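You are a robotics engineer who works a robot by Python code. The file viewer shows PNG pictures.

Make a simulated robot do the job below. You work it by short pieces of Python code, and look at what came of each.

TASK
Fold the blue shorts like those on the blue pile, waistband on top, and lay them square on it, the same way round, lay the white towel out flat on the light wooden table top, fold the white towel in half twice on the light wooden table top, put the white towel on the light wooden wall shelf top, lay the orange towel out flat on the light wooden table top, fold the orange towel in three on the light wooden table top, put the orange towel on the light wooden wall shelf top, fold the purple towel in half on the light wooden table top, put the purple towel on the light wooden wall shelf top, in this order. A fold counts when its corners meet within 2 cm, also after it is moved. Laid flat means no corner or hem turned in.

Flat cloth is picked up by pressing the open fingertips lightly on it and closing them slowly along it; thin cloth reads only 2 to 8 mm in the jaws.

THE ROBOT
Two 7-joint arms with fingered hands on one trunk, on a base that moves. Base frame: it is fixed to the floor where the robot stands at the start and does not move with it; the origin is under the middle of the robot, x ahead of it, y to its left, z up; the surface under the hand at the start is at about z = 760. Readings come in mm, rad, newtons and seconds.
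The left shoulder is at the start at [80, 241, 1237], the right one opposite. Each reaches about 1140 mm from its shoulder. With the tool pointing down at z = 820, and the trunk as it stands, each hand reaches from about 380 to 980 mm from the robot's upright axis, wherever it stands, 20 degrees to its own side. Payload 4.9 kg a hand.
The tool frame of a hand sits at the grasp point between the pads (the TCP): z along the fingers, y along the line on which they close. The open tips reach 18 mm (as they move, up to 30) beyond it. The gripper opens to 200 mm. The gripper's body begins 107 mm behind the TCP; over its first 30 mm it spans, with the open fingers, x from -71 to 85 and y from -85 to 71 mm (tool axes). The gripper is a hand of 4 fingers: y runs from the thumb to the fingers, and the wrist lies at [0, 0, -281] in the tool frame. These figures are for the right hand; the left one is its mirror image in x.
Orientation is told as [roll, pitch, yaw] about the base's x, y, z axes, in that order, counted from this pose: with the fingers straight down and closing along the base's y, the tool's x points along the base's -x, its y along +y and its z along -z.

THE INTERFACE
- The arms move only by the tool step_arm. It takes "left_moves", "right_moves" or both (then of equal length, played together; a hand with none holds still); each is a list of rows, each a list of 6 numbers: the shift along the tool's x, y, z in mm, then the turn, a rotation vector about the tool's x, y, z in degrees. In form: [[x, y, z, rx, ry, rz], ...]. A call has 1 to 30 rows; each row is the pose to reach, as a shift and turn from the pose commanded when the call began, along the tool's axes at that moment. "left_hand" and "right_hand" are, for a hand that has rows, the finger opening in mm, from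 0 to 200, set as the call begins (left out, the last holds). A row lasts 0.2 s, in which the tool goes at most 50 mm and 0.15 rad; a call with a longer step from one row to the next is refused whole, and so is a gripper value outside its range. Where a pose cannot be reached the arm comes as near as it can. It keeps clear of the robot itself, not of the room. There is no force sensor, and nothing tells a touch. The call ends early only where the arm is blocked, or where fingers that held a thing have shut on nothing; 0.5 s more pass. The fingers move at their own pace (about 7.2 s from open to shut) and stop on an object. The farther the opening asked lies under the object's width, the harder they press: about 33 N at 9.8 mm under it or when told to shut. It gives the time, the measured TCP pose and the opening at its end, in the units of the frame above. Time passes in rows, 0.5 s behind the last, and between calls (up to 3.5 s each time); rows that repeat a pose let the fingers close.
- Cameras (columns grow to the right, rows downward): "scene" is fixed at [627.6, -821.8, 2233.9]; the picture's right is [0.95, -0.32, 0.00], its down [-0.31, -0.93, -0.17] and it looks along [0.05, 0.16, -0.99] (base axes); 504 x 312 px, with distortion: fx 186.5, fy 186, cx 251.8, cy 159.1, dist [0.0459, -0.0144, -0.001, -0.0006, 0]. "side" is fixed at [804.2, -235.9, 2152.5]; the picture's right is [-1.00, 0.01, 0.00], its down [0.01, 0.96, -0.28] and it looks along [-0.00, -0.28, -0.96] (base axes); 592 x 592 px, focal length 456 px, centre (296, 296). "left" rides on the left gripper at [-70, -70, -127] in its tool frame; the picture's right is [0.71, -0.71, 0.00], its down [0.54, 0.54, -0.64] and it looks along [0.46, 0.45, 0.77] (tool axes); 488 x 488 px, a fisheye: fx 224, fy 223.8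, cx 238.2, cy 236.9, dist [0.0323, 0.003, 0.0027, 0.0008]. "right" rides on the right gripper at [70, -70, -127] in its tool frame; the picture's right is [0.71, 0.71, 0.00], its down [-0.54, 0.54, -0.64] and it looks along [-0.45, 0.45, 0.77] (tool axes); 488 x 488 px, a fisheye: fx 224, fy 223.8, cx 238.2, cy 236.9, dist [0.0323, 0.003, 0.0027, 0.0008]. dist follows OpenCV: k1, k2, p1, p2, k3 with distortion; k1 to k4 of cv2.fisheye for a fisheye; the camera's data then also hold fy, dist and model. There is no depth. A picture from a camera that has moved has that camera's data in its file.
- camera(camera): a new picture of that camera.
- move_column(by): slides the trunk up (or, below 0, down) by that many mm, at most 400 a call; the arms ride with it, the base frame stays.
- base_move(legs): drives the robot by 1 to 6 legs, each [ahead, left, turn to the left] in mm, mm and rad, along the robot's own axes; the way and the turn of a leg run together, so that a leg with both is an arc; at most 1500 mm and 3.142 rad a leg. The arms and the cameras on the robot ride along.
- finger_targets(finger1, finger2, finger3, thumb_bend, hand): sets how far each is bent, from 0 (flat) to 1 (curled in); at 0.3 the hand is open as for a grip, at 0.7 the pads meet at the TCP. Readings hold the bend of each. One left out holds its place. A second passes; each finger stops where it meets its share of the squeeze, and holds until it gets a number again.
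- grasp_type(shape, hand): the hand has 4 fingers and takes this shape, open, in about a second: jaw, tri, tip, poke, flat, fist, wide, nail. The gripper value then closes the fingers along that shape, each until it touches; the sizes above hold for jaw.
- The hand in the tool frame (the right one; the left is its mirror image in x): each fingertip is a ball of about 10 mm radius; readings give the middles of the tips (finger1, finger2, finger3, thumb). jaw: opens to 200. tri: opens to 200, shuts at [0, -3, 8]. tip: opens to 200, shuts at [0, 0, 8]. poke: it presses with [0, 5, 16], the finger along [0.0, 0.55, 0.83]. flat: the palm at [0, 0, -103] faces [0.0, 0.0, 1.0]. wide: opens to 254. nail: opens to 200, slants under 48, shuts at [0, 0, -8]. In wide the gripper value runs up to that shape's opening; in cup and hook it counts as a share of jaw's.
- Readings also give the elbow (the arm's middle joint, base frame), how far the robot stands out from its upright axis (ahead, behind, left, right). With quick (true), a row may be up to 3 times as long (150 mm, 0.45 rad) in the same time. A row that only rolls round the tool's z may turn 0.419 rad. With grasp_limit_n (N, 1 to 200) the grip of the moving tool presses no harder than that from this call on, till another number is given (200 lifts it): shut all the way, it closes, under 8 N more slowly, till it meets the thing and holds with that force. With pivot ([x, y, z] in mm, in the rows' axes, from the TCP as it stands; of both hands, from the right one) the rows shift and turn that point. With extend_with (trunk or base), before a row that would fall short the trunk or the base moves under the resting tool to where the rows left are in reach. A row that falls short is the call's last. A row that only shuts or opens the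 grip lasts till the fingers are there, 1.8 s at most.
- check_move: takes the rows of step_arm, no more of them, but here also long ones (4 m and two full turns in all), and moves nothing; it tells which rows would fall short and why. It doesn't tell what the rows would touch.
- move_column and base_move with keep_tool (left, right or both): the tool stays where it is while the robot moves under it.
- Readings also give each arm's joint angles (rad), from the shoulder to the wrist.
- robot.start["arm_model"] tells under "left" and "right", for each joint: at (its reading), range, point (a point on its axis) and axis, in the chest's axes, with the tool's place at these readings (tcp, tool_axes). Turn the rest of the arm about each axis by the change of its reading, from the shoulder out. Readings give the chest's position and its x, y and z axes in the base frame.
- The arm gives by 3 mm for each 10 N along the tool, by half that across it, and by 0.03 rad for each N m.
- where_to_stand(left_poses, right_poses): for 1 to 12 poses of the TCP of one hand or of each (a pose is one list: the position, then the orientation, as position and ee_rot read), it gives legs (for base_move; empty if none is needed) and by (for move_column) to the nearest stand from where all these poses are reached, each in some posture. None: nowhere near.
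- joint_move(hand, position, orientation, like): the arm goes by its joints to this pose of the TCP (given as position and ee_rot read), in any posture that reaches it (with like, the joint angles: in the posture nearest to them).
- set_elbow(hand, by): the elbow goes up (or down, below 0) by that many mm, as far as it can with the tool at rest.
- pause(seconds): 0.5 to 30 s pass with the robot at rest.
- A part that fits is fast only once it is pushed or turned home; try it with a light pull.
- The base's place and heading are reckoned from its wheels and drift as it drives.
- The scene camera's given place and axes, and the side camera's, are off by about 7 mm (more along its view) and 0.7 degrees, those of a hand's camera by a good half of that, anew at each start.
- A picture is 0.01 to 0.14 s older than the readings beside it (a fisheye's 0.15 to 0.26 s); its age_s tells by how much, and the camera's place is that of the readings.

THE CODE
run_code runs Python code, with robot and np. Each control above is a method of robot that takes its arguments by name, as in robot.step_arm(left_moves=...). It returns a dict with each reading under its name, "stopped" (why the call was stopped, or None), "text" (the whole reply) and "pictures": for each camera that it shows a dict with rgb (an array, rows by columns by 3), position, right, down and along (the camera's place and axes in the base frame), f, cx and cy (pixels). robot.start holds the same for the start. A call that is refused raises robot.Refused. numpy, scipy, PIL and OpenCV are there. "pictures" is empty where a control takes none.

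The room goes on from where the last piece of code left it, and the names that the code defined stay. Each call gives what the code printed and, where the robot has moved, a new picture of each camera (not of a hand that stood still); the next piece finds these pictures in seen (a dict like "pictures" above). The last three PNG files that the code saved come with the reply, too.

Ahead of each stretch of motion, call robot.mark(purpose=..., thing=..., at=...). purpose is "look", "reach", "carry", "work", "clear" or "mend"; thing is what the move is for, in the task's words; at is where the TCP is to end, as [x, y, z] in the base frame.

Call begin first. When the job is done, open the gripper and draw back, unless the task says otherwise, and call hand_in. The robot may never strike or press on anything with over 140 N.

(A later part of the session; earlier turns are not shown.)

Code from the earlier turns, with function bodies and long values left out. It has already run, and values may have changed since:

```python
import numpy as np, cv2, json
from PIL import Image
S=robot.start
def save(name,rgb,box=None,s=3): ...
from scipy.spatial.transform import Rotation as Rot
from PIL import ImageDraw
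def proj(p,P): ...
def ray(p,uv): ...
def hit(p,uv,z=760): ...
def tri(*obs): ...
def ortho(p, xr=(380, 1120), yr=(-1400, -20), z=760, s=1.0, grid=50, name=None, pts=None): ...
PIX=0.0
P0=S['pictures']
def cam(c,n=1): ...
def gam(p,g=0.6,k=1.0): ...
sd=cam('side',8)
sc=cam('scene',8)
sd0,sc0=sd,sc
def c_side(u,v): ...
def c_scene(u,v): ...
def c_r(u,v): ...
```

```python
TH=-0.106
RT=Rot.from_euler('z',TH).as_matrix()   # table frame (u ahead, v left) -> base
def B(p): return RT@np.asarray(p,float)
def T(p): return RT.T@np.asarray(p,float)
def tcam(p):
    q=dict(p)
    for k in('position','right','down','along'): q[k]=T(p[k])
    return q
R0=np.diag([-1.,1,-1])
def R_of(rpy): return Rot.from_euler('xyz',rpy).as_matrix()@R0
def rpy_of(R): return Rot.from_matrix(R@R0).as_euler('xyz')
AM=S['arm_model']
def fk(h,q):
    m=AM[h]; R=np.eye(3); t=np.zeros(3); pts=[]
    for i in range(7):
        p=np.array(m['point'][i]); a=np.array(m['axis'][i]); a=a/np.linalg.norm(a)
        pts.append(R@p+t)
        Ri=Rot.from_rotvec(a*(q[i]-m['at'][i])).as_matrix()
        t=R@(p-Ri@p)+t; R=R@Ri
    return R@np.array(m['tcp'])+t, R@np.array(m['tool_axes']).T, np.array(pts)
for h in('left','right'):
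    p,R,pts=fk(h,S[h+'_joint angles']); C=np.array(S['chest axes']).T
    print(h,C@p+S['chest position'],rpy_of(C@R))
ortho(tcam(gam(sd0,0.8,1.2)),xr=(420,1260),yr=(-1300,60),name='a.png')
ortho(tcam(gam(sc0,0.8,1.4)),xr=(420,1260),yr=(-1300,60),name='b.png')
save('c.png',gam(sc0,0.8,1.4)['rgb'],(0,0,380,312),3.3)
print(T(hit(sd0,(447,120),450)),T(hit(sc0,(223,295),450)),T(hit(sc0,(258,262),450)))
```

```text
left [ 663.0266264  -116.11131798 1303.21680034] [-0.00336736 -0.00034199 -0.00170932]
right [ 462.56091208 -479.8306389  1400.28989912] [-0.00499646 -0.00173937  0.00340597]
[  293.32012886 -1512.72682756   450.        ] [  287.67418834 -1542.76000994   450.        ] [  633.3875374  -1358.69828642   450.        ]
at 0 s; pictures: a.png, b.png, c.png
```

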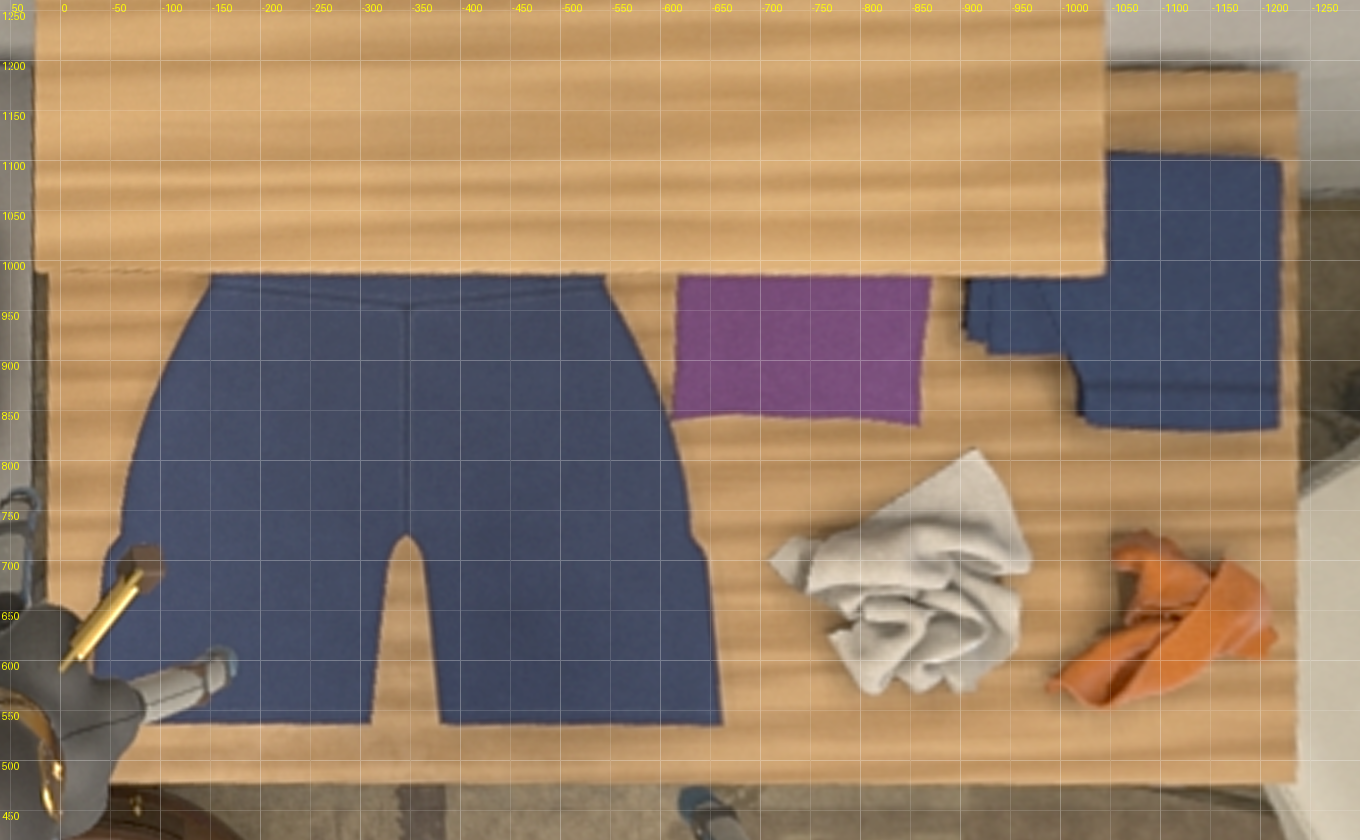

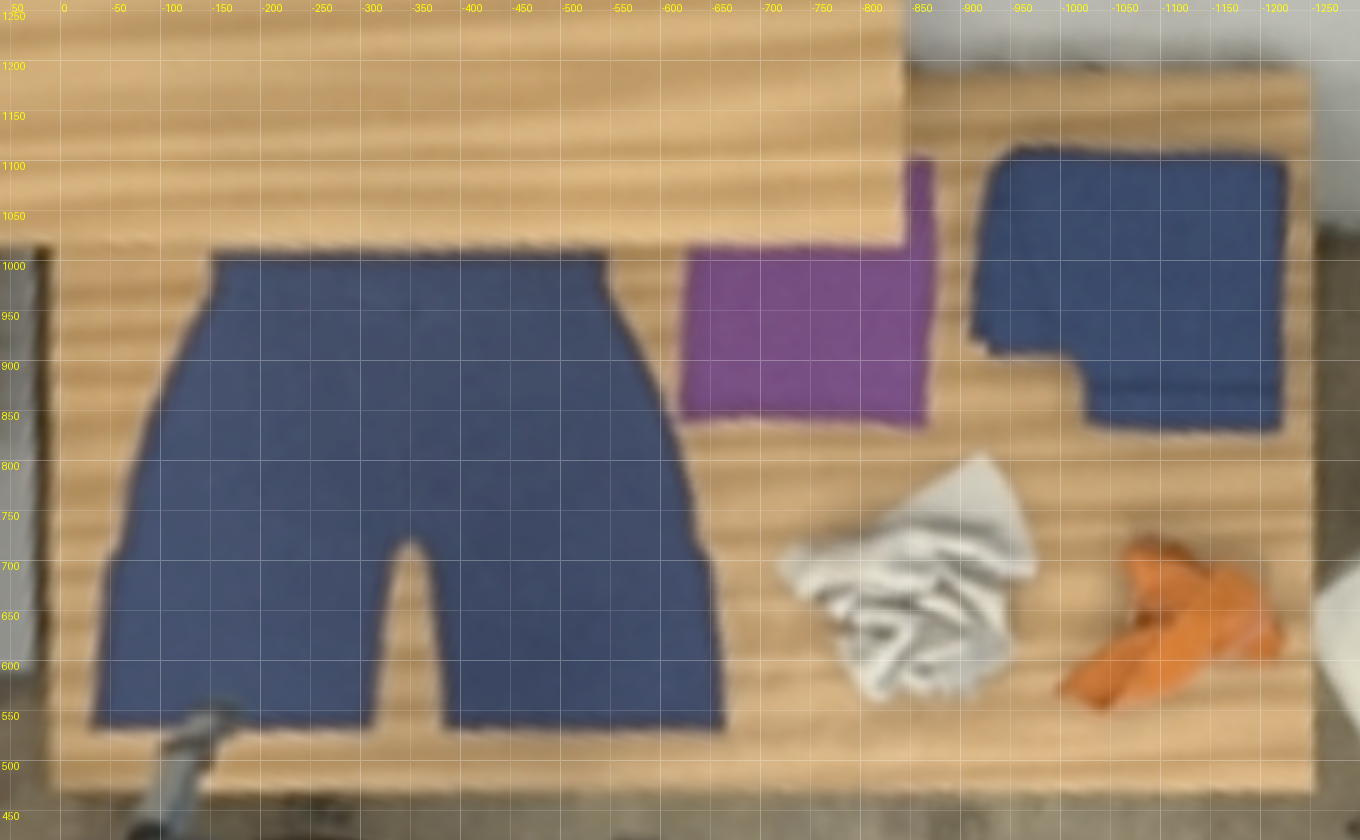

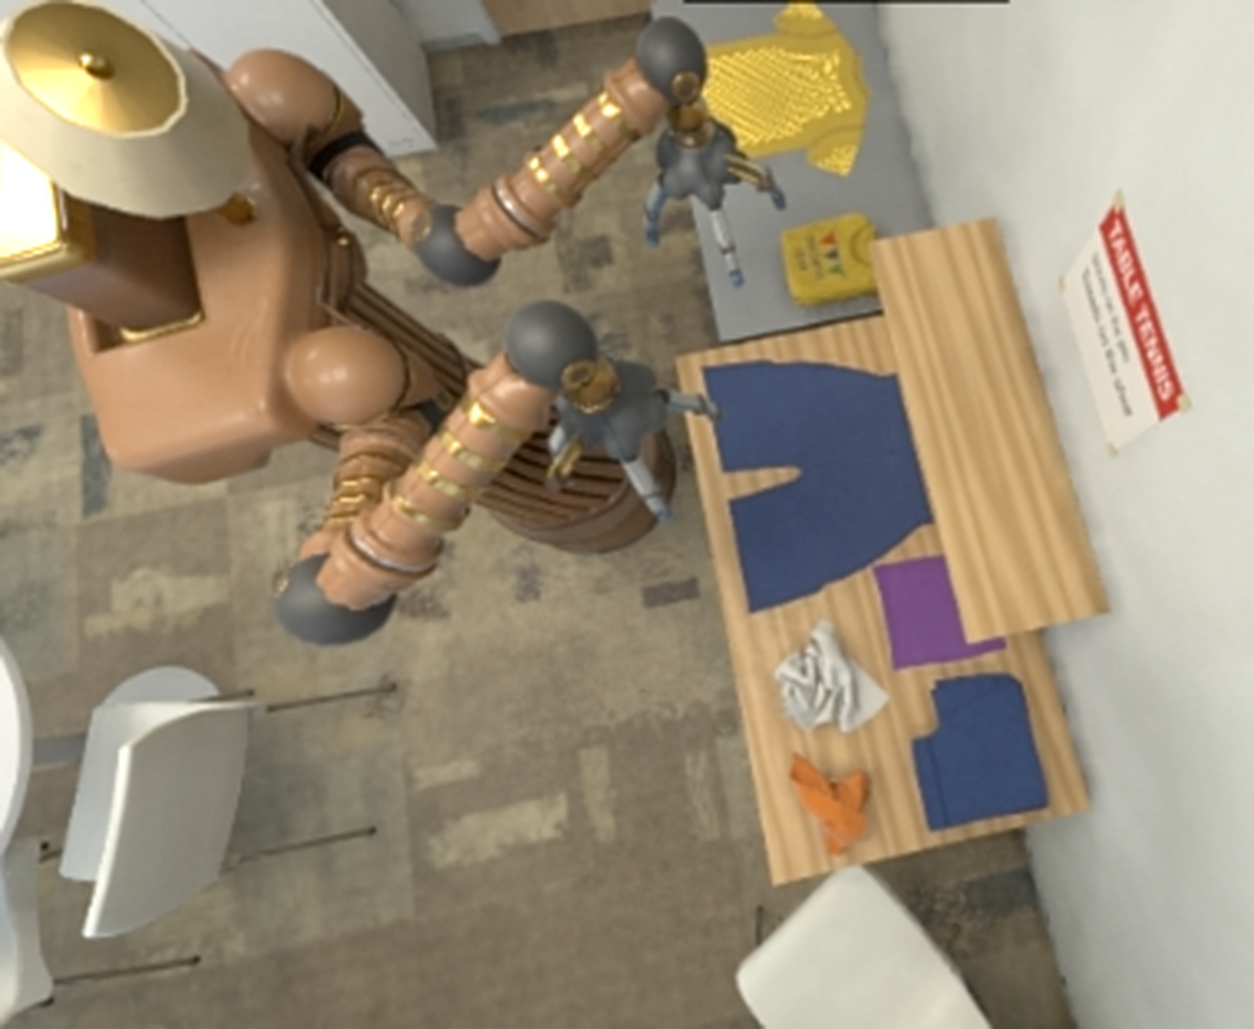

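```python
LAST=S
CMD={}
def upd(r,sync=None):
    global LAST
    LAST=r
    if r.get('stopped'): print('STOPPED:',r['stopped'])
    for h in (sync or []):
        CMD[h]=(T(r[h+'_position']),RT.T@R_of(r[h+'_ee_rot']))
    return r
def meas(h,r=None):
    r=r or LAST
    return T(r[h+'_position']),RT.T@R_of(r[h+'_ee_rot'])
def show(r=None,hs=('left','right')):
    r=r or LAST
    x,y,a=r['robot x, y, heading']; print('t',r['time'],'base T',T([x,y,0])[:2].round(0),round(np.degrees(a-TH),1),'chest z',r['chest position'][2])
    for h in hs:
        p,R=meas(h,r)
        s=f"{h}: T {p.round(1)} rpy {np.degrees(rpy_of(R)).round(1)} open {r[h+'_opening']} elbow {T(r[h+'_elbow']).round(0)} q {np.round(r[h+'_joint angles'],2)}"
        if h in CMD: s+=f" err {(p-CMD[h][0]).round(1)}"
        print(s); print('   tips',r[h+'_fingertips'],r[h+'_bend'])
def mark(purpose,thing,atT): robot.mark(purpose=purpose,thing=thing,at=[float(round(x)) for x in B(atT)])
def leg_to(u,v,hd):
    x,y,a=LAST['robot x, y, heading']
    d=B([u,v,0])[:2]-np.array([x,y]); c,s=np.cos(a),np.sin(a)
    d=np.array([c*d[0]+s*d[1],-s*d[0]+c*d[1]]); t=TH+np.radians(hd)-a
    if abs(t)>1e-4:
        V=np.array([[np.sin(t),-(1-np.cos(t))],[1-np.cos(t),np.sin(t)]])/t; d=np.linalg.solve(V,d)
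    return [float(d[0]),float(d[1]),float(t)]
upd(S,['left','right'])
mark('reach','blue shorts',[950,-540,790])
lg=leg_to(125,-230,-20);print(lg)
r=upd(robot.base_move(legs=[lg]),['left','right']); print(r['text'][:300])
for h in('left','right'): r=upd(robot.grasp_type(shape='tip',hand=h))
show()
```

```text
[156.32574755201875, -218.33129595623666, -0.4500658503988659]
time: 3.3
left_position: [654.8, -640.3, 1300.7]
left_ee_rot: [0.002, 0.003, -0.442]
left_opening: 200.0
left_shape: jaw
left_bend: [0.3, 0.3, 0.3, 0.3]
left_fingertips: [[-109.4, 0.7, 7.6], [0.1, 110.0, 7.8], [110.2, -0.4, 8.4], [0.1, -110.2, 8.9]]
left_joint angles: [-1.136, 1.913, 1.225, 1.155, -
t 5.1 base T [ 127. -234.] -19.1 chest z 1236.9
left: T [ 718.8 -567.  1300.8] rpy [  0.1   0.2 -19.3] open 199.7 elbow [ 363. -444. 1401.] q [-1.14  1.91  1.23  1.15 -1.77 -2.01  1.45] err [-0.   0.4  0.1]
   tips [[-145.7, 0.2, -13.6], [0.1, 110.0, 7.8], [146.4, 0.0, -13.2], [0.1, -110.2, 8.9]] [0.0, 0.3, 0.0, 0.3]
right: T [ 409.8 -845.9 1396.7] rpy [ -0.    0.2 -19. ] open 200.0 elbow [  38. -849. 1491.] q [ 1.56  2.12 -0.99  1.7  -0.89  1.99  2.02] err [0.1 0.4 0.1]
   tips [[142.3, -0.2, -10.8], [-0.4, 108.9, 7.2], [-143.4, 0.0, -11.3], [-0.5, -109.8, 7.9]] [0.0, 0.3, 0.0, 0.3]
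at 5 s; pictures: scene, right, left, side
```

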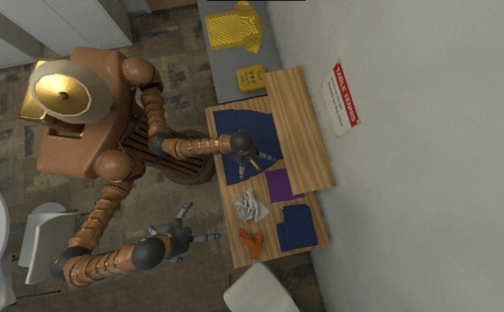

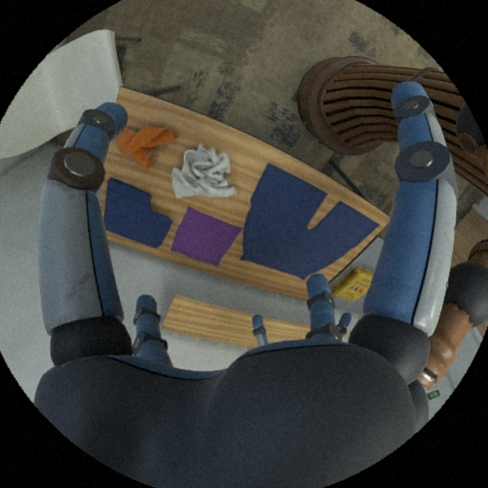

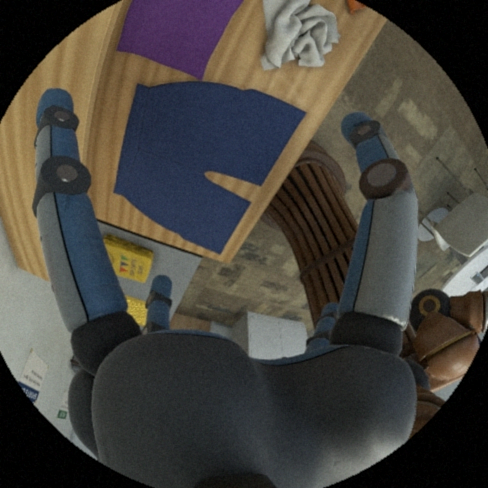

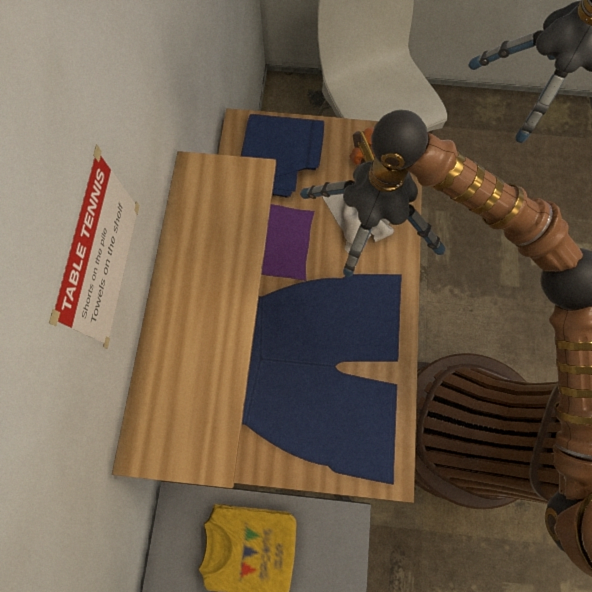

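```python
L1=cam('left',6);R1=cam('right',6);sd1=cam('side',6);sc1=cam('scene',6);ST1=LAST
ortho(tcam(gam(L1,0.8,1.2)),xr=(420,1260),yr=(-1300,60),name='a.png')
ortho(tcam(gam(R1,0.8,1.2)),xr=(420,1260),yr=(-1300,60),name='b.png')
def tips(h,r=None):
    r=r or LAST; p=np.array(r[h+'_position']);R=R_of(r[h+'_ee_rot'])
    return p+np.array(r[h+'_fingertips'])@R.T
def overlay(p,pts,name,box=None,s=3):
    im=Image.fromarray(p['rgb']); box=box or (0,0,im.width,im.height); im=im.crop(box); im=im.resize((int(im.width*s),int(im.height*s)),Image.LANCZOS); D=ImageDraw.Draw(im)
    for q in proj(p,np.array(pts)):
        x=(q[0]+.5-box[0])*s;y=(q[1]+.5-box[1])*s; D.ellipse([x-3,y-3,x+3,y+3],outline=(255,0,0))
    im.save(name)
overlay(sd1,np.vstack([tips('left'),tips('right')]),'c.png',(280,20,592,300),4)
print('chair behind',T(hit(sc0,(119,208),0)),T(hit(sc0,(113,252),0)),T(hit(sc0,(77,214),800)))
```

```text
chair behind [-805.31113536 -604.19850028    0.        ] [ -907.75749421 -1058.67211436     0.        ] [-553.54126879 -633.2273915   800.        ]
at 5 s; pictures: a.png, b.png, c.png
```

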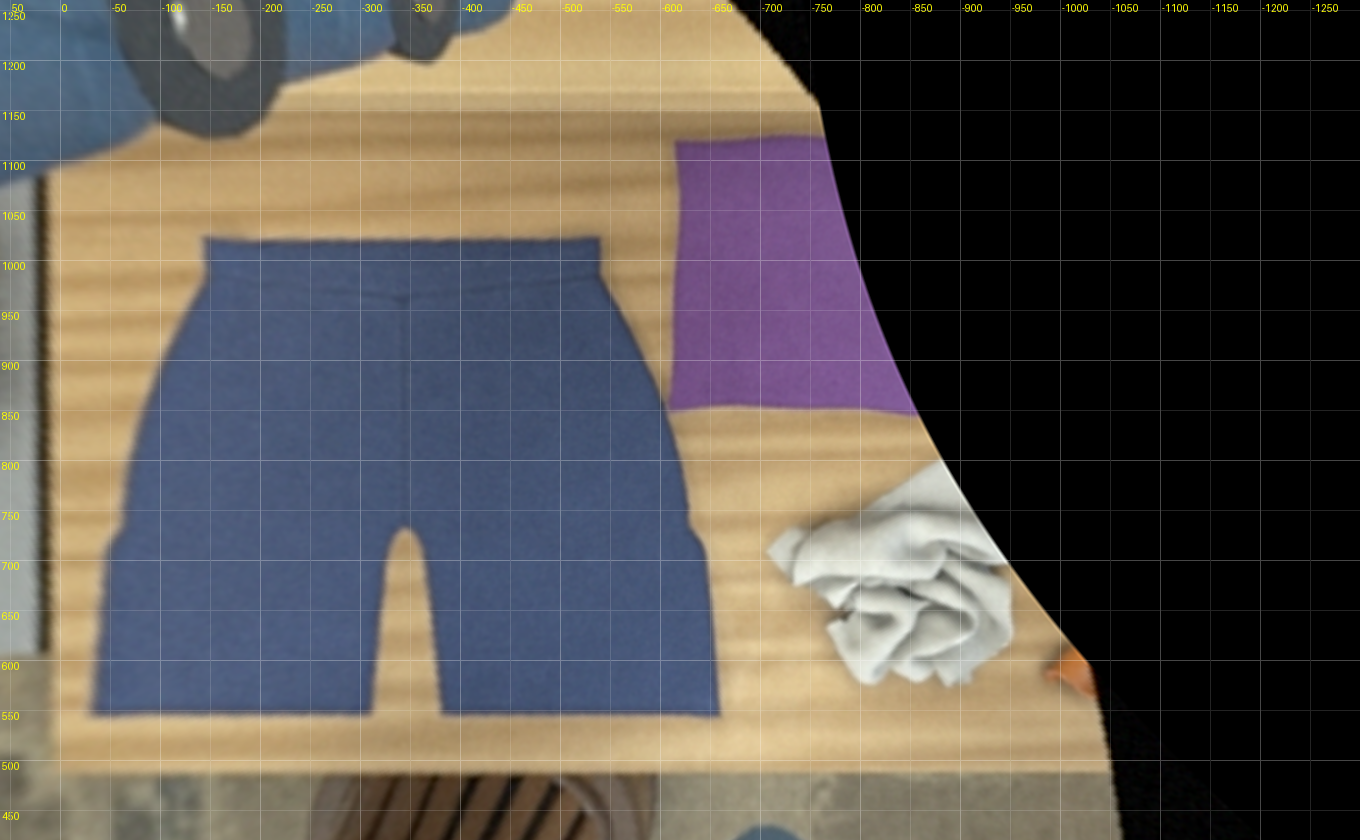

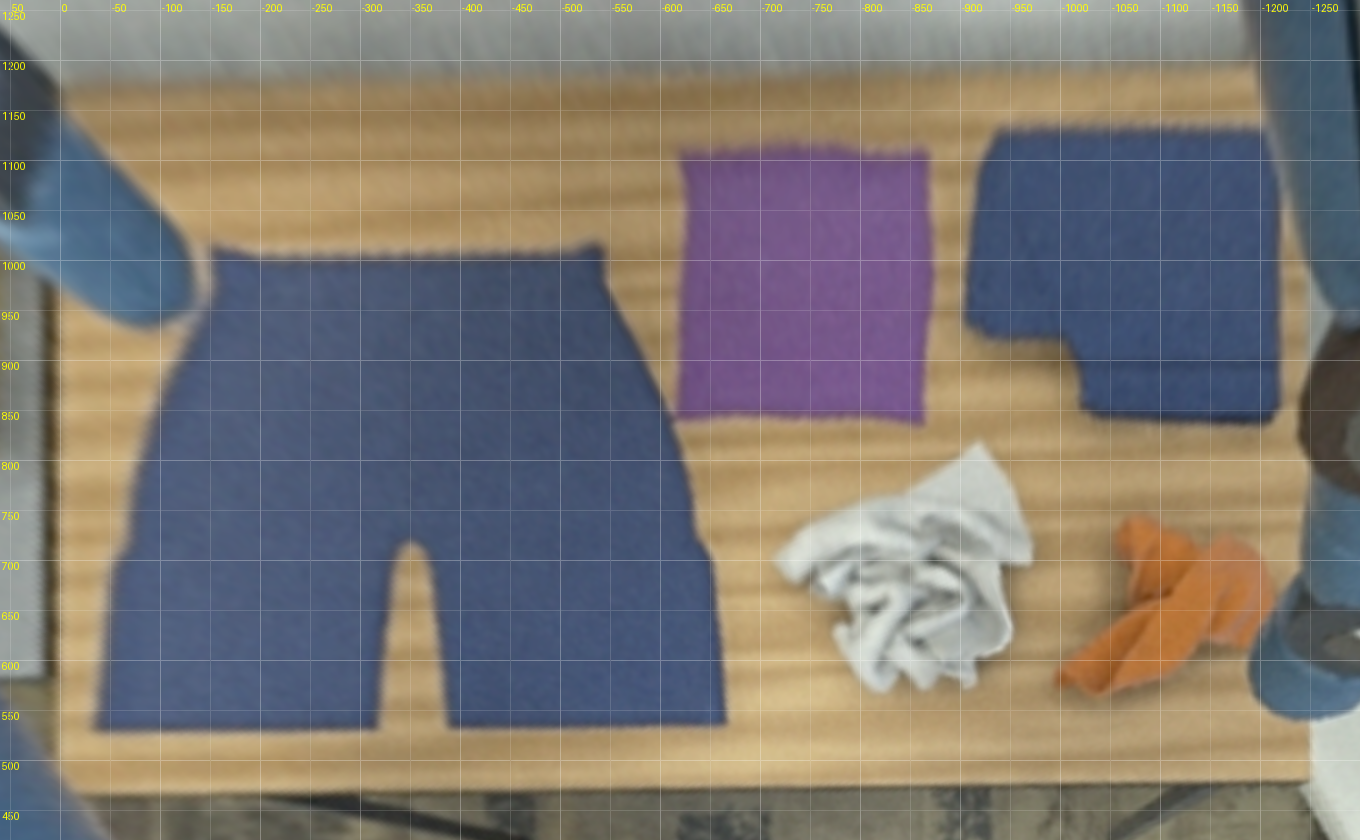

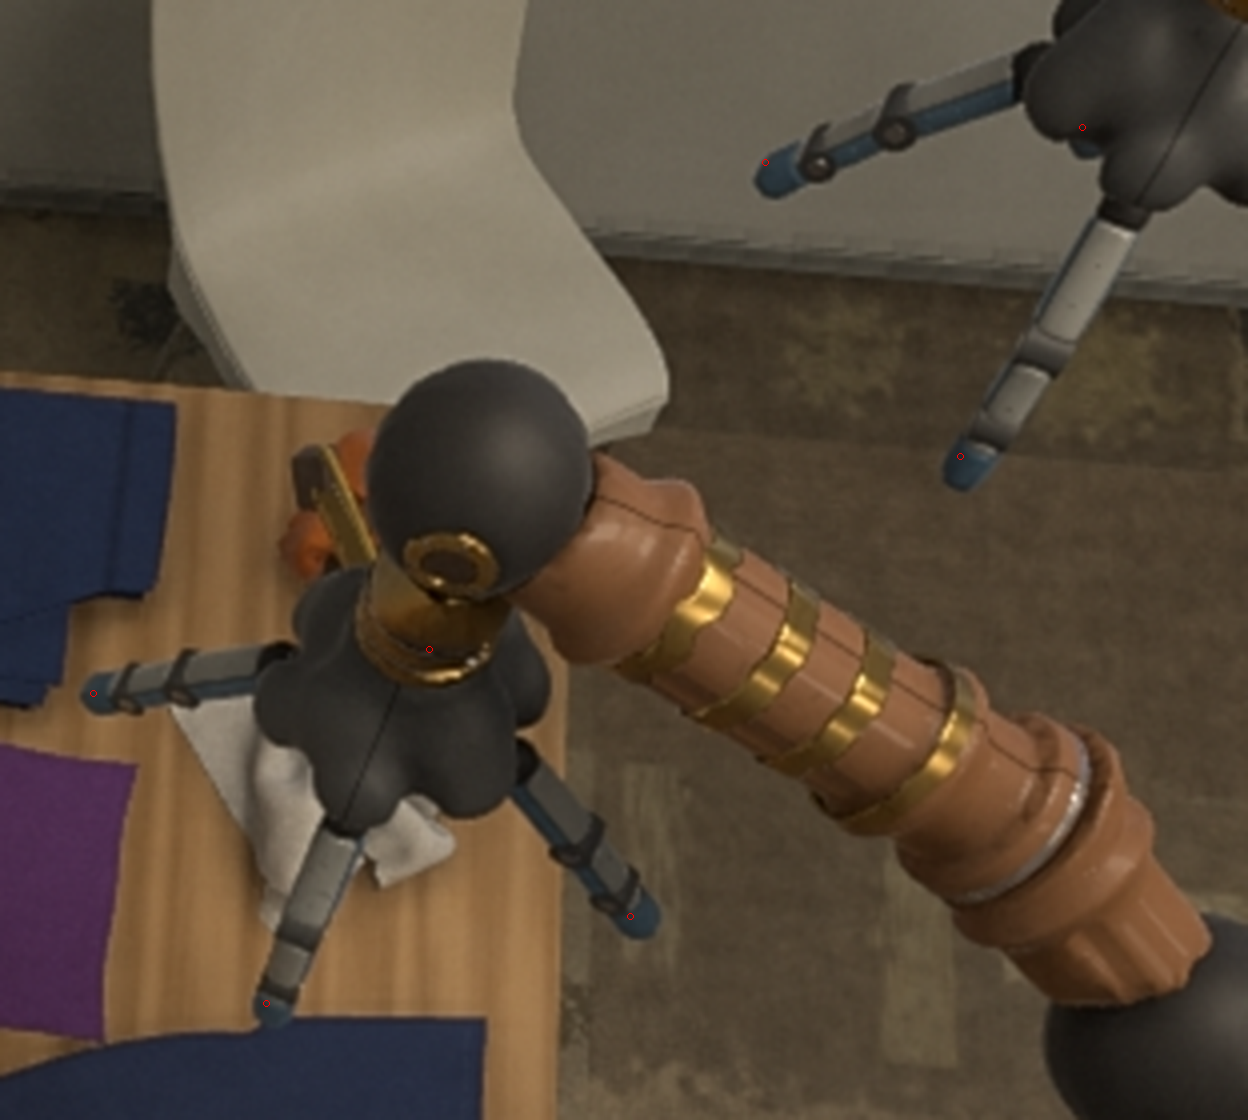

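```python
from scipy.interpolate import PchipInterpolator, CubicSpline
from scipy.spatial.transform import Slerp, RotationSpline
def O(yaw=0,lu=0,lv=0):
    "yaw about vertical, then lean the fingers toward +u / +v (degrees)"
    return Rot.from_rotvec(np.radians([lv,-lu,0])).as_matrix()@Rot.from_euler('z',yaw,degrees=True).as_matrix()@R0
def curve(start,wps,ts=None):
    P=np.array([start[0]]+[w[0] for w in wps],float); Rs=Rot.from_matrix([start[1]]+[w[1] for w in wps])
    if ts is None:
        d=[max(np.linalg.norm(P[i+1]-P[i]),(Rs[i].inv()*Rs[i+1]).magnitude()*333,1e-3) for i in range(len(wps))]
        ts=np.r_[0,np.cumsum(d)]
    ts=np.array(ts,float);ts/=ts[-1]
    f=PchipInterpolator(ts,P) if len(P)>2 else (lambda s:P[0]+(P[1]-P[0])*s)
    Q=Rs.as_quat()
    for i in range(1,len(Q)):
        if Q[i]@Q[i-1]<0: Q[i]*=-1
    if len(P)>2:
        g=PchipInterpolator(ts,Q); gg=lambda s:Rot.from_quat(g(s)).as_matrix()
    else:
        sl=Slerp([0,1],Rs); gg=lambda s:sl(min(max(s,0),1)).as_matrix()
    return lambda s:(np.array(f(s)),gg(s))
def ease(n,a=0.2):
    t=np.linspace(0,1,401); v=np.clip(np.minimum(t,1-t)/a,0,1)*0.8+0.2; c=np.r_[0,np.cumsum((v[1:]+v[:-1])/2)]; c/=c[-1]
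    return np.interp(np.arange(1,n+1)/n,t,c)
def plan(left=None,right=None,step=45,rot=0.14,ts=None,nmin=1,start=None):
    start=start or CMD
    cs={h:curve(start[h],w,ts) for h,w in(('left',left),('right',right)) if w}
    for n in range(nmin,200):
        out={h:[c(s) for s in ease(n)] for h,c in cs.items()}; ok=True
        for h,ps in out.items():
            q=[start[h]]+ps
            for a,b in zip(q,q[1:]):
                if np.linalg.norm(a[0]-b[0])>step or Rot.from_matrix(a[1].T@b[1]).magnitude()>rot: ok=False;break
        if ok: return out
def rows(h,ps):
    p0,R0_=CMD[h]
    return [[float(x) for x in np.r_[R0_.T@(p-p0),np.degrees(Rot.from_matrix(R0_.T@R).as_rotvec())]] for p,R in ps]
def check(pl):
    n=len(next(iter(pl.values()))); idx=np.unique(np.linspace(0,n-1,min(n,30)).round().astype(int))
    r=robot.check_move(**{h+'_moves':rows(h,[ps[i] for i in idx]) for h,ps in pl.items()}); print(r['text'][:900])
def run(pl,left_hand=None,right_hand=None,**kw):
    n=len(next(iter(pl.values()))); k=int(np.ceil(n/30)); m=int(np.ceil(n/k))
    for i in range(0,n,m):
        a={h+'_moves':rows(h,ps[i:i+m]) for h,ps in pl.items()}
        if i==0:
            if left_hand is not None: a['left_hand']=float(left_hand)
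            if right_hand is not None: a['right_hand']=float(right_hand)
        r=robot.step_arm(**a,**kw); upd(r)
        for h,ps in pl.items(): CMD[h]=ps[i:i+m][-1]
        bad=[h for h in pl if np.linalg.norm(meas(h)[0]-CMD[h][0])>15]
        if r['stopped'] or bad:
            print('!! short',bad,r['text'][:700]); show()
            for h in pl: CMD[h]=meas(h)
            raise RuntimeError('move ended short')
    return r
def hand_spheres(h,op=44,side=True):
    sx=1 if h=='right' else -1; s=[]
    r=op/2+10
    for d,rt,zt in(((1,0),146 if side else r,-13 if side else 14),((-1,0),146 if side else r,-13 if side else 14),((0,1),r,14),((0,-1),r,14)):
        for t in np.linspace(0,1,6):
            rr=50+(rt-50)*t+(14*np.sin(np.pi*t)); s.append([d[0]*rr,d[1]*rr,-108+(zt+108)*t,13-3*t])
    for a in np.arange(8)*np.pi/4: s.append([42*np.cos(a),42*np.sin(a),-135,30])
    s+=[[0,0,-170,42],[0,0,-205,34],[0,0,-240,34],[0,0,-281,43],[70*sx,-70,-132,22],[45*sx,-45,-160,18]]
    return np.array(s)
SHELF=np.array([[945,-825,1092],[1215,-12,1116]])
def boxd(P,bx): 
    d=np.maximum(bx[0]-P,P-bx[1]); return np.where((d>0).any(1),np.linalg.norm(np.maximum(d,0),axis=1),d.max(1))
def clear(pl,op=44,side=True):
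    n=len(next(iter(pl.values()))); res={}
    for i in range(n):
        W={}
        for h in('left','right'):
            p,R=pl[h][i] if h in pl else CMD[h]; s=hand_spheres(h,op,side); W[h]=(p+s[:,:3]@R.T,s[:,3])
            if h in pl:
                for k,v in(('shelf',(boxd(W[h][0],SHELF)-s[:,3]).min()),('wall',(1200-W[h][0][:,0]-s[:,3]).min()),('low',(W[h][0][:,2]-s[:,3]).min())):
                    if (h,k) not in res or v<res[h,k][0]: res[h,k]=(round(float(v)),i)
        d=(np.linalg.norm(W['left'][0][:,None]-W['right'][0][None],axis=2)-W['left'][1][:,None]-W['right'][1][None]).min()
        if 'hh' not in res or d<res['hh'][0]: res['hh']=(round(float(d)),i)
    print('rows',n,res)
pl=plan(left=[([735,-550,1060],O(-5,8)),([810,-535,915],O(0,14)),([925,-525,840],O(0,14))],
        right=[([480,-730,1100],O(-8)),([560,-630,840],O(0))])
clear(pl,100);check(pl)
```

```text
rows 17 {('left', 'shelf'): (45, 16), ('left', 'wall'): (126, 16), ('left', 'low'): (807, 16), ('right', 'shelf'): (292, 11), ('right', 'wall'): (484, 16), ('right', 'low'): (816, 16), 'hh': (112, 16)}
every row is in reach
left fingertips at the last pose, as now bent (base frame): [[1001.0, -633.0, 889.0], [877.0, -509.0, 833.0], [719.0, -603.0, 818.0], [854.0, -728.0, 833.0]]
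right fingertips at the last pose, as now bent (base frame): [[347.0, -669.0, 852.0], [501.0, -576.0, 833.0], [632.0, -699.0, 852.0], [478.0, -794.0, 833.0]]
at 5 s; pictures: scene, side
```

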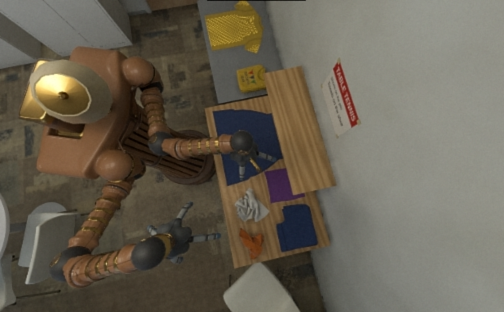

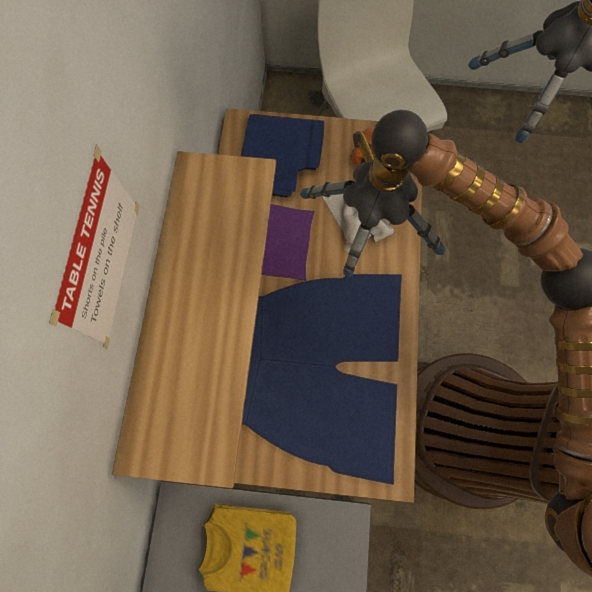

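```python
pl=plan(left=[([735,-550,1060],O(-5,8)),([810,-535,915],O(0,14)),([925,-525,840],O(0,14))],
        right=[([480,-730,1100],O(-8)),([560,-630,840],O(0))],nmin=24)
mark('reach','blue shorts',[560,-630,840])
run(pl,42,42); show()
```

```text
t 11.0 base T [ 127. -234.] -19.1 chest z 1236.6
left: T [ 924.7 -523.8  840.3] rpy [ -0.1 -14.    0. ] open 41.3 elbow [ 446. -442. 1150.] q [-0.95  1.38  1.56  1.19 -1.4  -1.26  1.66] err [-0.3  1.2  0.3]
   tips [[-145.7, 0.5, -13.3], [0.1, 30.8, 7.8], [145.1, 0.2, -14.7], [-0.2, -30.6, 7.9]] [0.0, 0.62, 0.0, 0.62]
right: T [ 559.7 -628.5  840.6] rpy [ 0.2  0.1 -0. ] open 41.0 elbow [ 277. -911. 1236.] q [ 0.98  1.6  -1.87  2.2  -1.73  1.31  2.47] err [-0.3  1.5  0.6]
   tips [[140.9, 0.1, -8.6], [0.0, 31.2, 8.4], [-140.2, 0.8, -8.0], [1.0, -30.6, 7.9]] [0.0, 0.62, 0.0, 0.62]
at 11 s; pictures: scene, right, left, side
```

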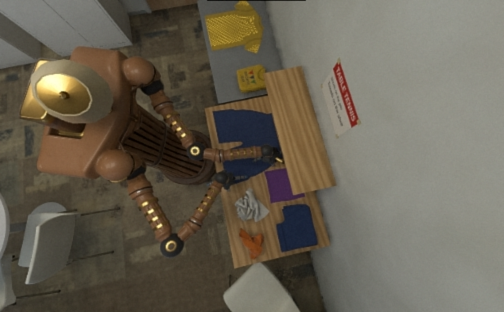

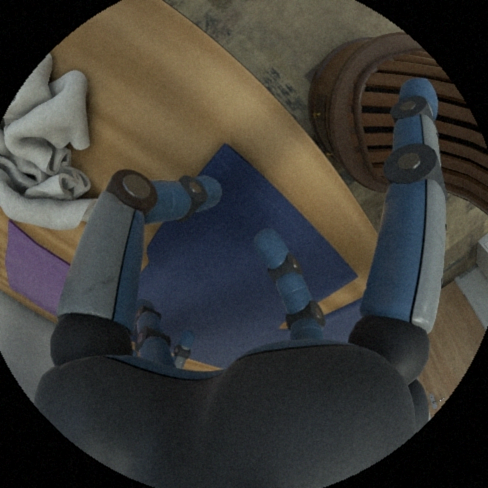

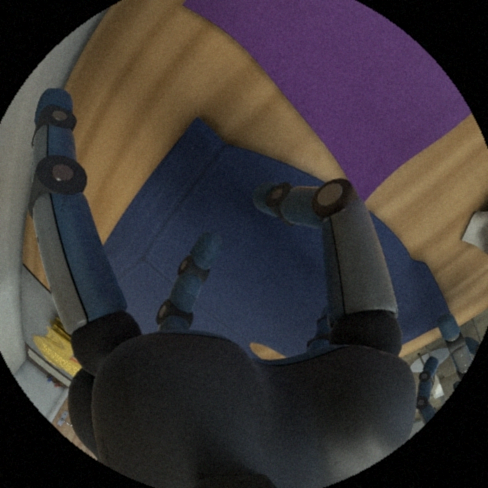

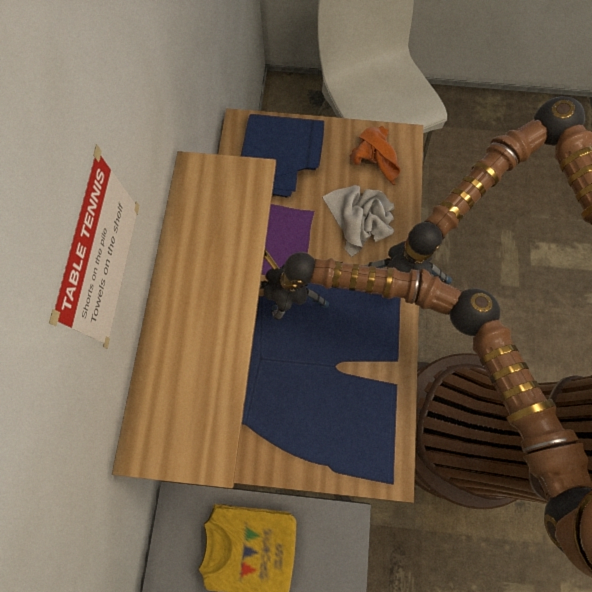

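```python
L2=cam('left',6);R2=cam('right',6);ST2=LAST
ortho(tcam(gam(L2,0.7,1.3)),xr=(760,1140),yr=(-760,-300),s=2.5,name='a.png',pts=[T(t) for t in tips('left')])
ortho(tcam(gam(R2,0.7,1.3)),xr=(440,820),yr=(-900,-340),s=2.5,name='b.png',pts=[T(t) for t in tips('right')])
overlay(gam(L2,0.7,1.3),tips('left'),'l.png',(20,60,340,300),3);overlay(gam(R2,0.7,1.3),tips('right'),'r.png',(140,60,460,300),3)
def stack(names,out,ax=0):
    a=[np.array(Image.open(n)) for n in names]; m=max(x.shape[1-ax] for x in a)
    a=[np.pad(x,((0,0),(0,m-x.shape[1]),(0,0)) if ax==0 else ((0,m-x.shape[0]),(0,0),(0,0))) for x in a]
    Image.fromarray(np.concatenate(a,ax)).save(out)
    import os
    for n in names: os.remove(n)
stack(['l.png','r.png'],'c.png')
```

```text
at 11 s; pictures: a.png, b.png, c.png
```

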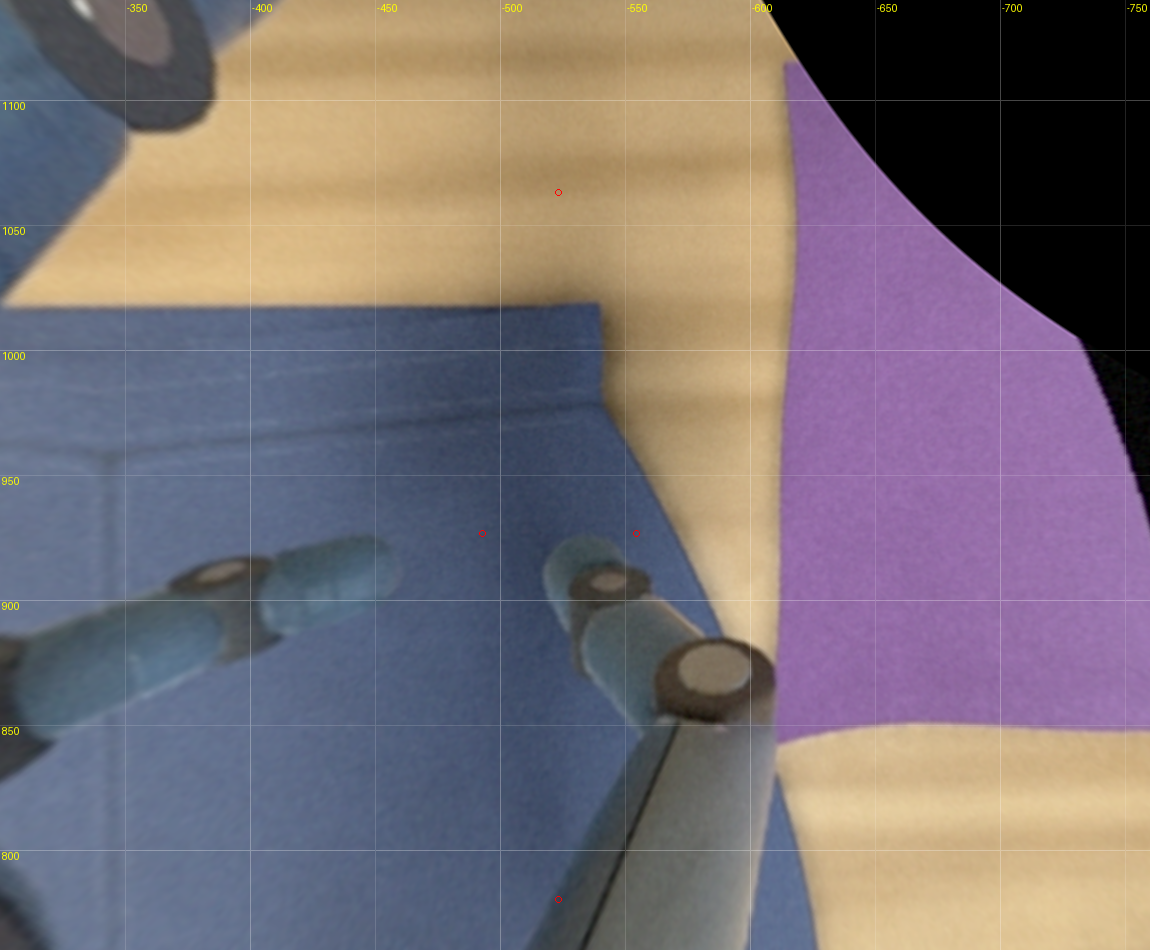

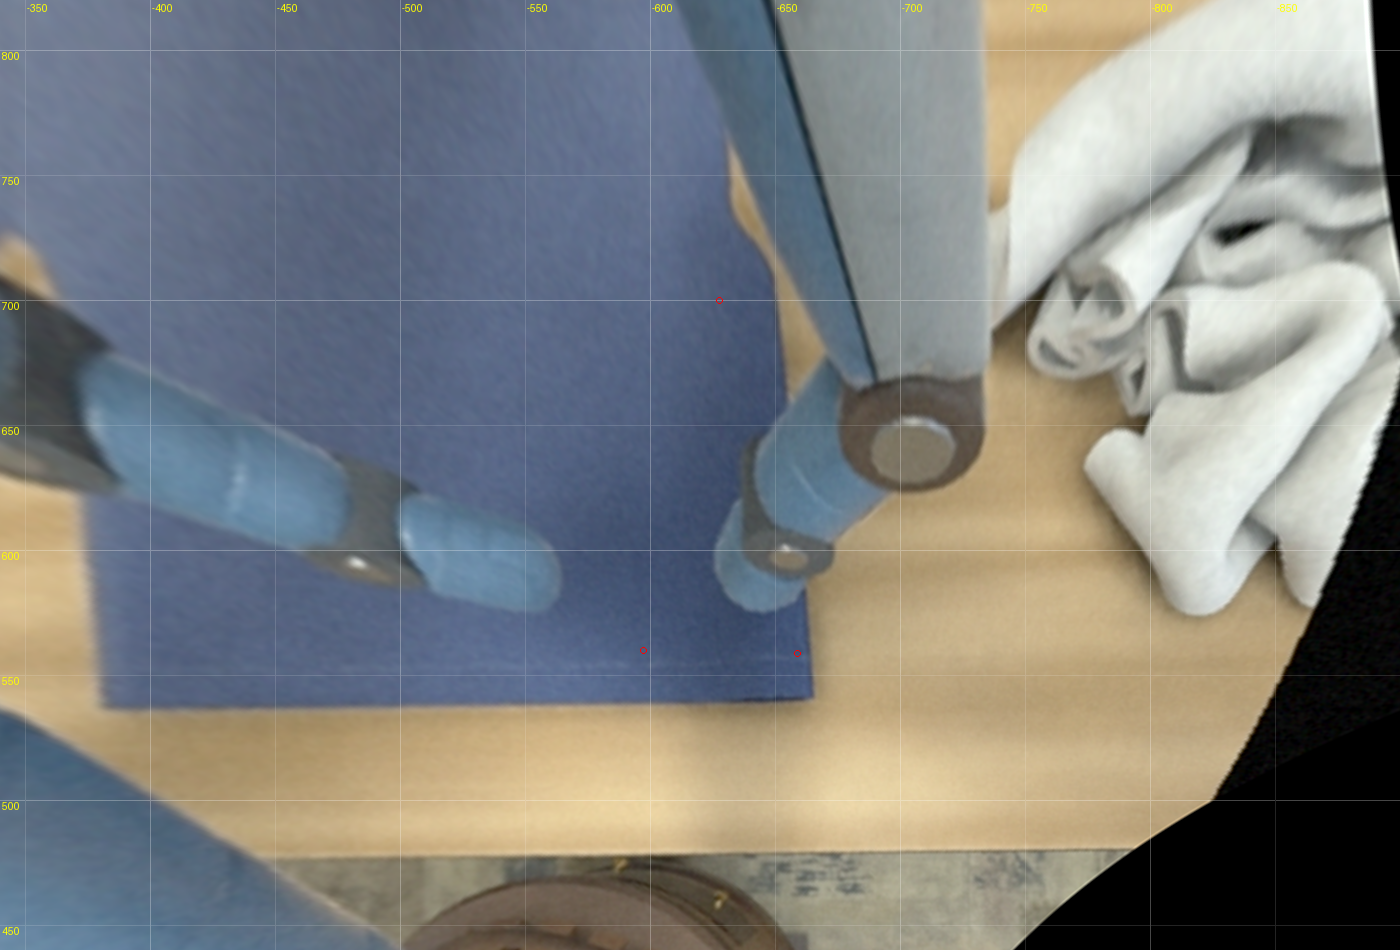

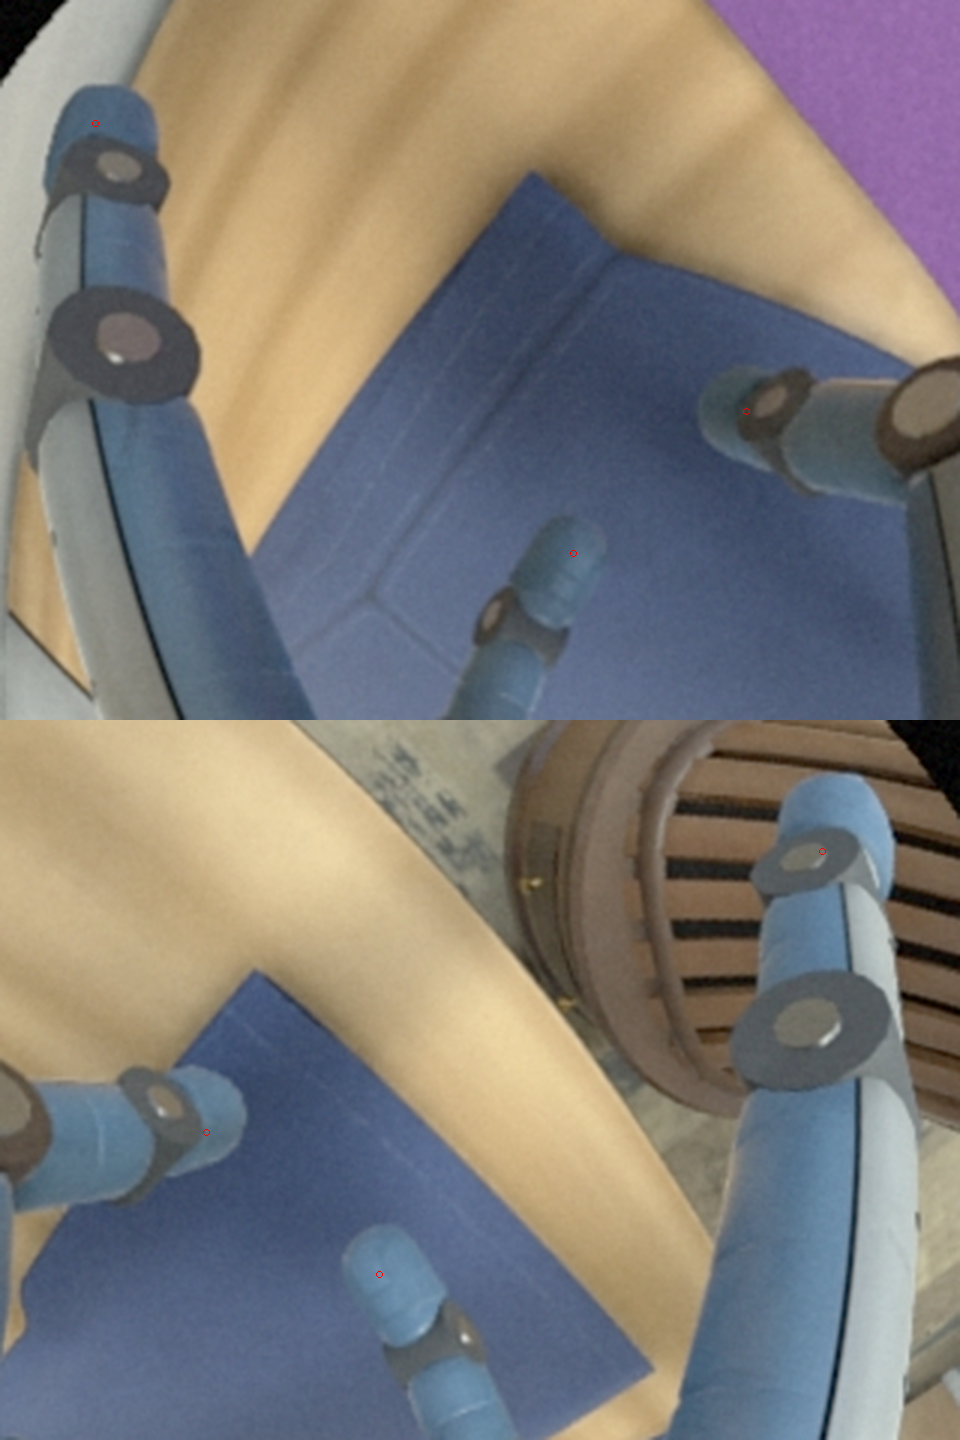

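```python
def samp(p,PT,z):
    "sample picture p (table-frame cam) at table points PT[...,2]"
    P=np.concatenate([PT,np.full(PT.shape[:-1]+(1,),z)],-1); uv=proj(p,P).astype(np.float32)
    return cv2.remap(p['rgb'].astype(np.float32),uv[...,0],uv[...,1],cv2.INTER_CUBIC)
def edge(p,a,d,l0,l1,z,w=16):
    d=np.array(d,float);d/=np.linalg.norm(d);n=np.array([-d[1],d[0]])
    s=np.linspace(l0,l1,15);t=np.arange(-w,w,0.25)
    im=samp(p,a+s[:,None,None]*d+t[None,:,None]*n,z)
    f=(im[...,2]-im[...,1]*0.7-im[...,0]*0.3)
    g=cv2.GaussianBlur(np.gradient(f,axis=1),(0,0),sigmaX=5,sigmaY=0.01); g=g*np.sign(g.sum()); g[:,:4]=0;g[:,-4:]=0
    tt=[]
    for row in g:
        m=np.clip(row-0.5*row.max(),0,None); tt.append((m*t).sum()/m.sum())
    k=np.polyfit(s,tt,1); return a+k[1]*n,d+k[0]*n
def corner(p,a,d1,d2,L=45,z=760):
    a=np.array(a,float)
    for w in(22,12,9):
        p1,e1=edge(p,a,d1,12 if w<20 else 22,L,z,w);p2,e2=edge(p,a,d2,12 if w<20 else 22,L,z,w)
        s=np.linalg.solve(np.c_[e1,-e2],p2-p1); a=p1+s[0]*e1
    return a
FE={'hRR':((537,-664),(1,.1),(0,1),70),'hRL':((537,-381),(1,.1),(0,-1),70),'hLR':((537,-311),(1,-.1),(0,1),70),'hLL':((537,-33),(1,-.1),(0,-1),70),
 'wR':((1013,-541),(-1,0),(0,1),34),'wL':((1013,-150),(-1,0),(0,-1),34),
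 'pNR':((838,-861),(1,-.05),(.12,1),50),'pFL':((1114,-617),(-1,-.08),(0,-1),50),'pFR':((1108,-868),(-1,0),(0,1),45),
 'tFL':((476,8),(1,0),(0,-1),90),'tFR':((476,-1242),(1,0),(0,1),70)}
VIEWS={'sd0':(sd0,'side',None,['hRR','hRL','hLR','pNR']),'sd1':(sd1,'side',None,['hRR','hRL','hLR','hLL','pNR','tFL']),
 'sc0':(sc0,'scene',None,['hRR','hRL','hLR','hLL','pNR','tFL','tFR']),
 'L0':(P0['left'],'left',0,['hRL','hLR','hLL','tFL']),'R0':(P0['right'],'right',0,['hRR','hRL','hLR','hLL','wR','wL','tFL']),
 'L1':(L1,'left',1,['hRR','hRL','hLR','hLL','wR','wL','pFL','tFL']),'R1':(R1,'right',1,['hRR','hRL','hLR','hLL','wR','wL','pNR','pFL','pFR','tFL']),
 'L2':(L2,'left',1,['wR']),'R2':(R2,'right',1,['hRR','hRL'])}
OBS=[]
for k,(p,c,st,fs) in VIEWS.items():
    q=tcam(p)
    for f in fs:
        a=corner(q,*FE[f]); OBS.append((k,f,proj(q,np.r_[a,760]))); print(k,f,a.round(1),end=' | ')
    print()
```

```text
sd0 hRR [ 533.5 -662.8] | sd0 hRL [ 534.6 -380.5] | sd0 hLR [ 535.7 -310.8] | sd0 pNR [ 833.2 -860.9] | 
sd1 hRR [ 533.6 -662.8] | sd1 hRL [ 534.7 -380.8] | sd1 hLR [ 535.7 -311. ] | sd1 hLL [535.3 -28.7] | sd1 pNR [ 833.2 -860.7] | sd1 tFL [476.9  13.3] | 
sc0 hRR [ 527.4 -666.3] | sc0 hRL [ 529.6 -384.4] | sc0 hLR [ 530.7 -312.8] | sc0 hLL [528.3 -30. ] | sc0 pNR [ 827.7 -867.6] | sc0 tFL [469.6   9.4] | sc0 tFR [  469.2 -1254.5] | 
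L0 hRL [ 541.8 -379.4] | L0 hLR [ 542.5 -310. ] | L0 hLL [542.  -29.7] | L0 tFL [485.2  12.9] | 
R0 hRR [ 538.1 -676.5] | R0 hRL [ 536.7 -392.9] | R0 hLR [ 536.6 -324. ] | R0 hLL [535.1 -40.6] | R0 wR [1024.4 -556.7] | R0 wL [1024.4 -159.3] | R0 tFL [475.7  -1.5] | 
L1 hRR [ 542.7 -660.5] | L1 hRL [ 544.3 -381.6] | L1 hLR [ 544.4 -311.3] | L1 hLL [542.5 -30. ] | L1 wR [1025.2 -541.4] | L1 wL [1023.4 -142.5] | L1 pFL [1118.9 -614.1] | L1 tFL [487.4   5.8] | 
R1 hRR [ 533.4 -666.9] | R1 hRL [ 531.1 -387.6] | R1 hLR [ 530.1 -318.2] | R1 hLL [526.9 -34.1] | R1 wR [1020.3 -544.3] | R1 wL [1016.5 -150.2] | R1 pNR [ 834.2 -864.8] | R1 pFL [1106.1 -619.1] | R1 pFR [1112.  -869.6] | R1 tFL [472.2   7.2] | 
L2 wR [1019.5 -541.3] | 
R2 hRR [ 539.7 -660.3] | R2 hRL [ 535.8 -381. ] |
at 11 s; pictures: none, as the robot has not moved
```

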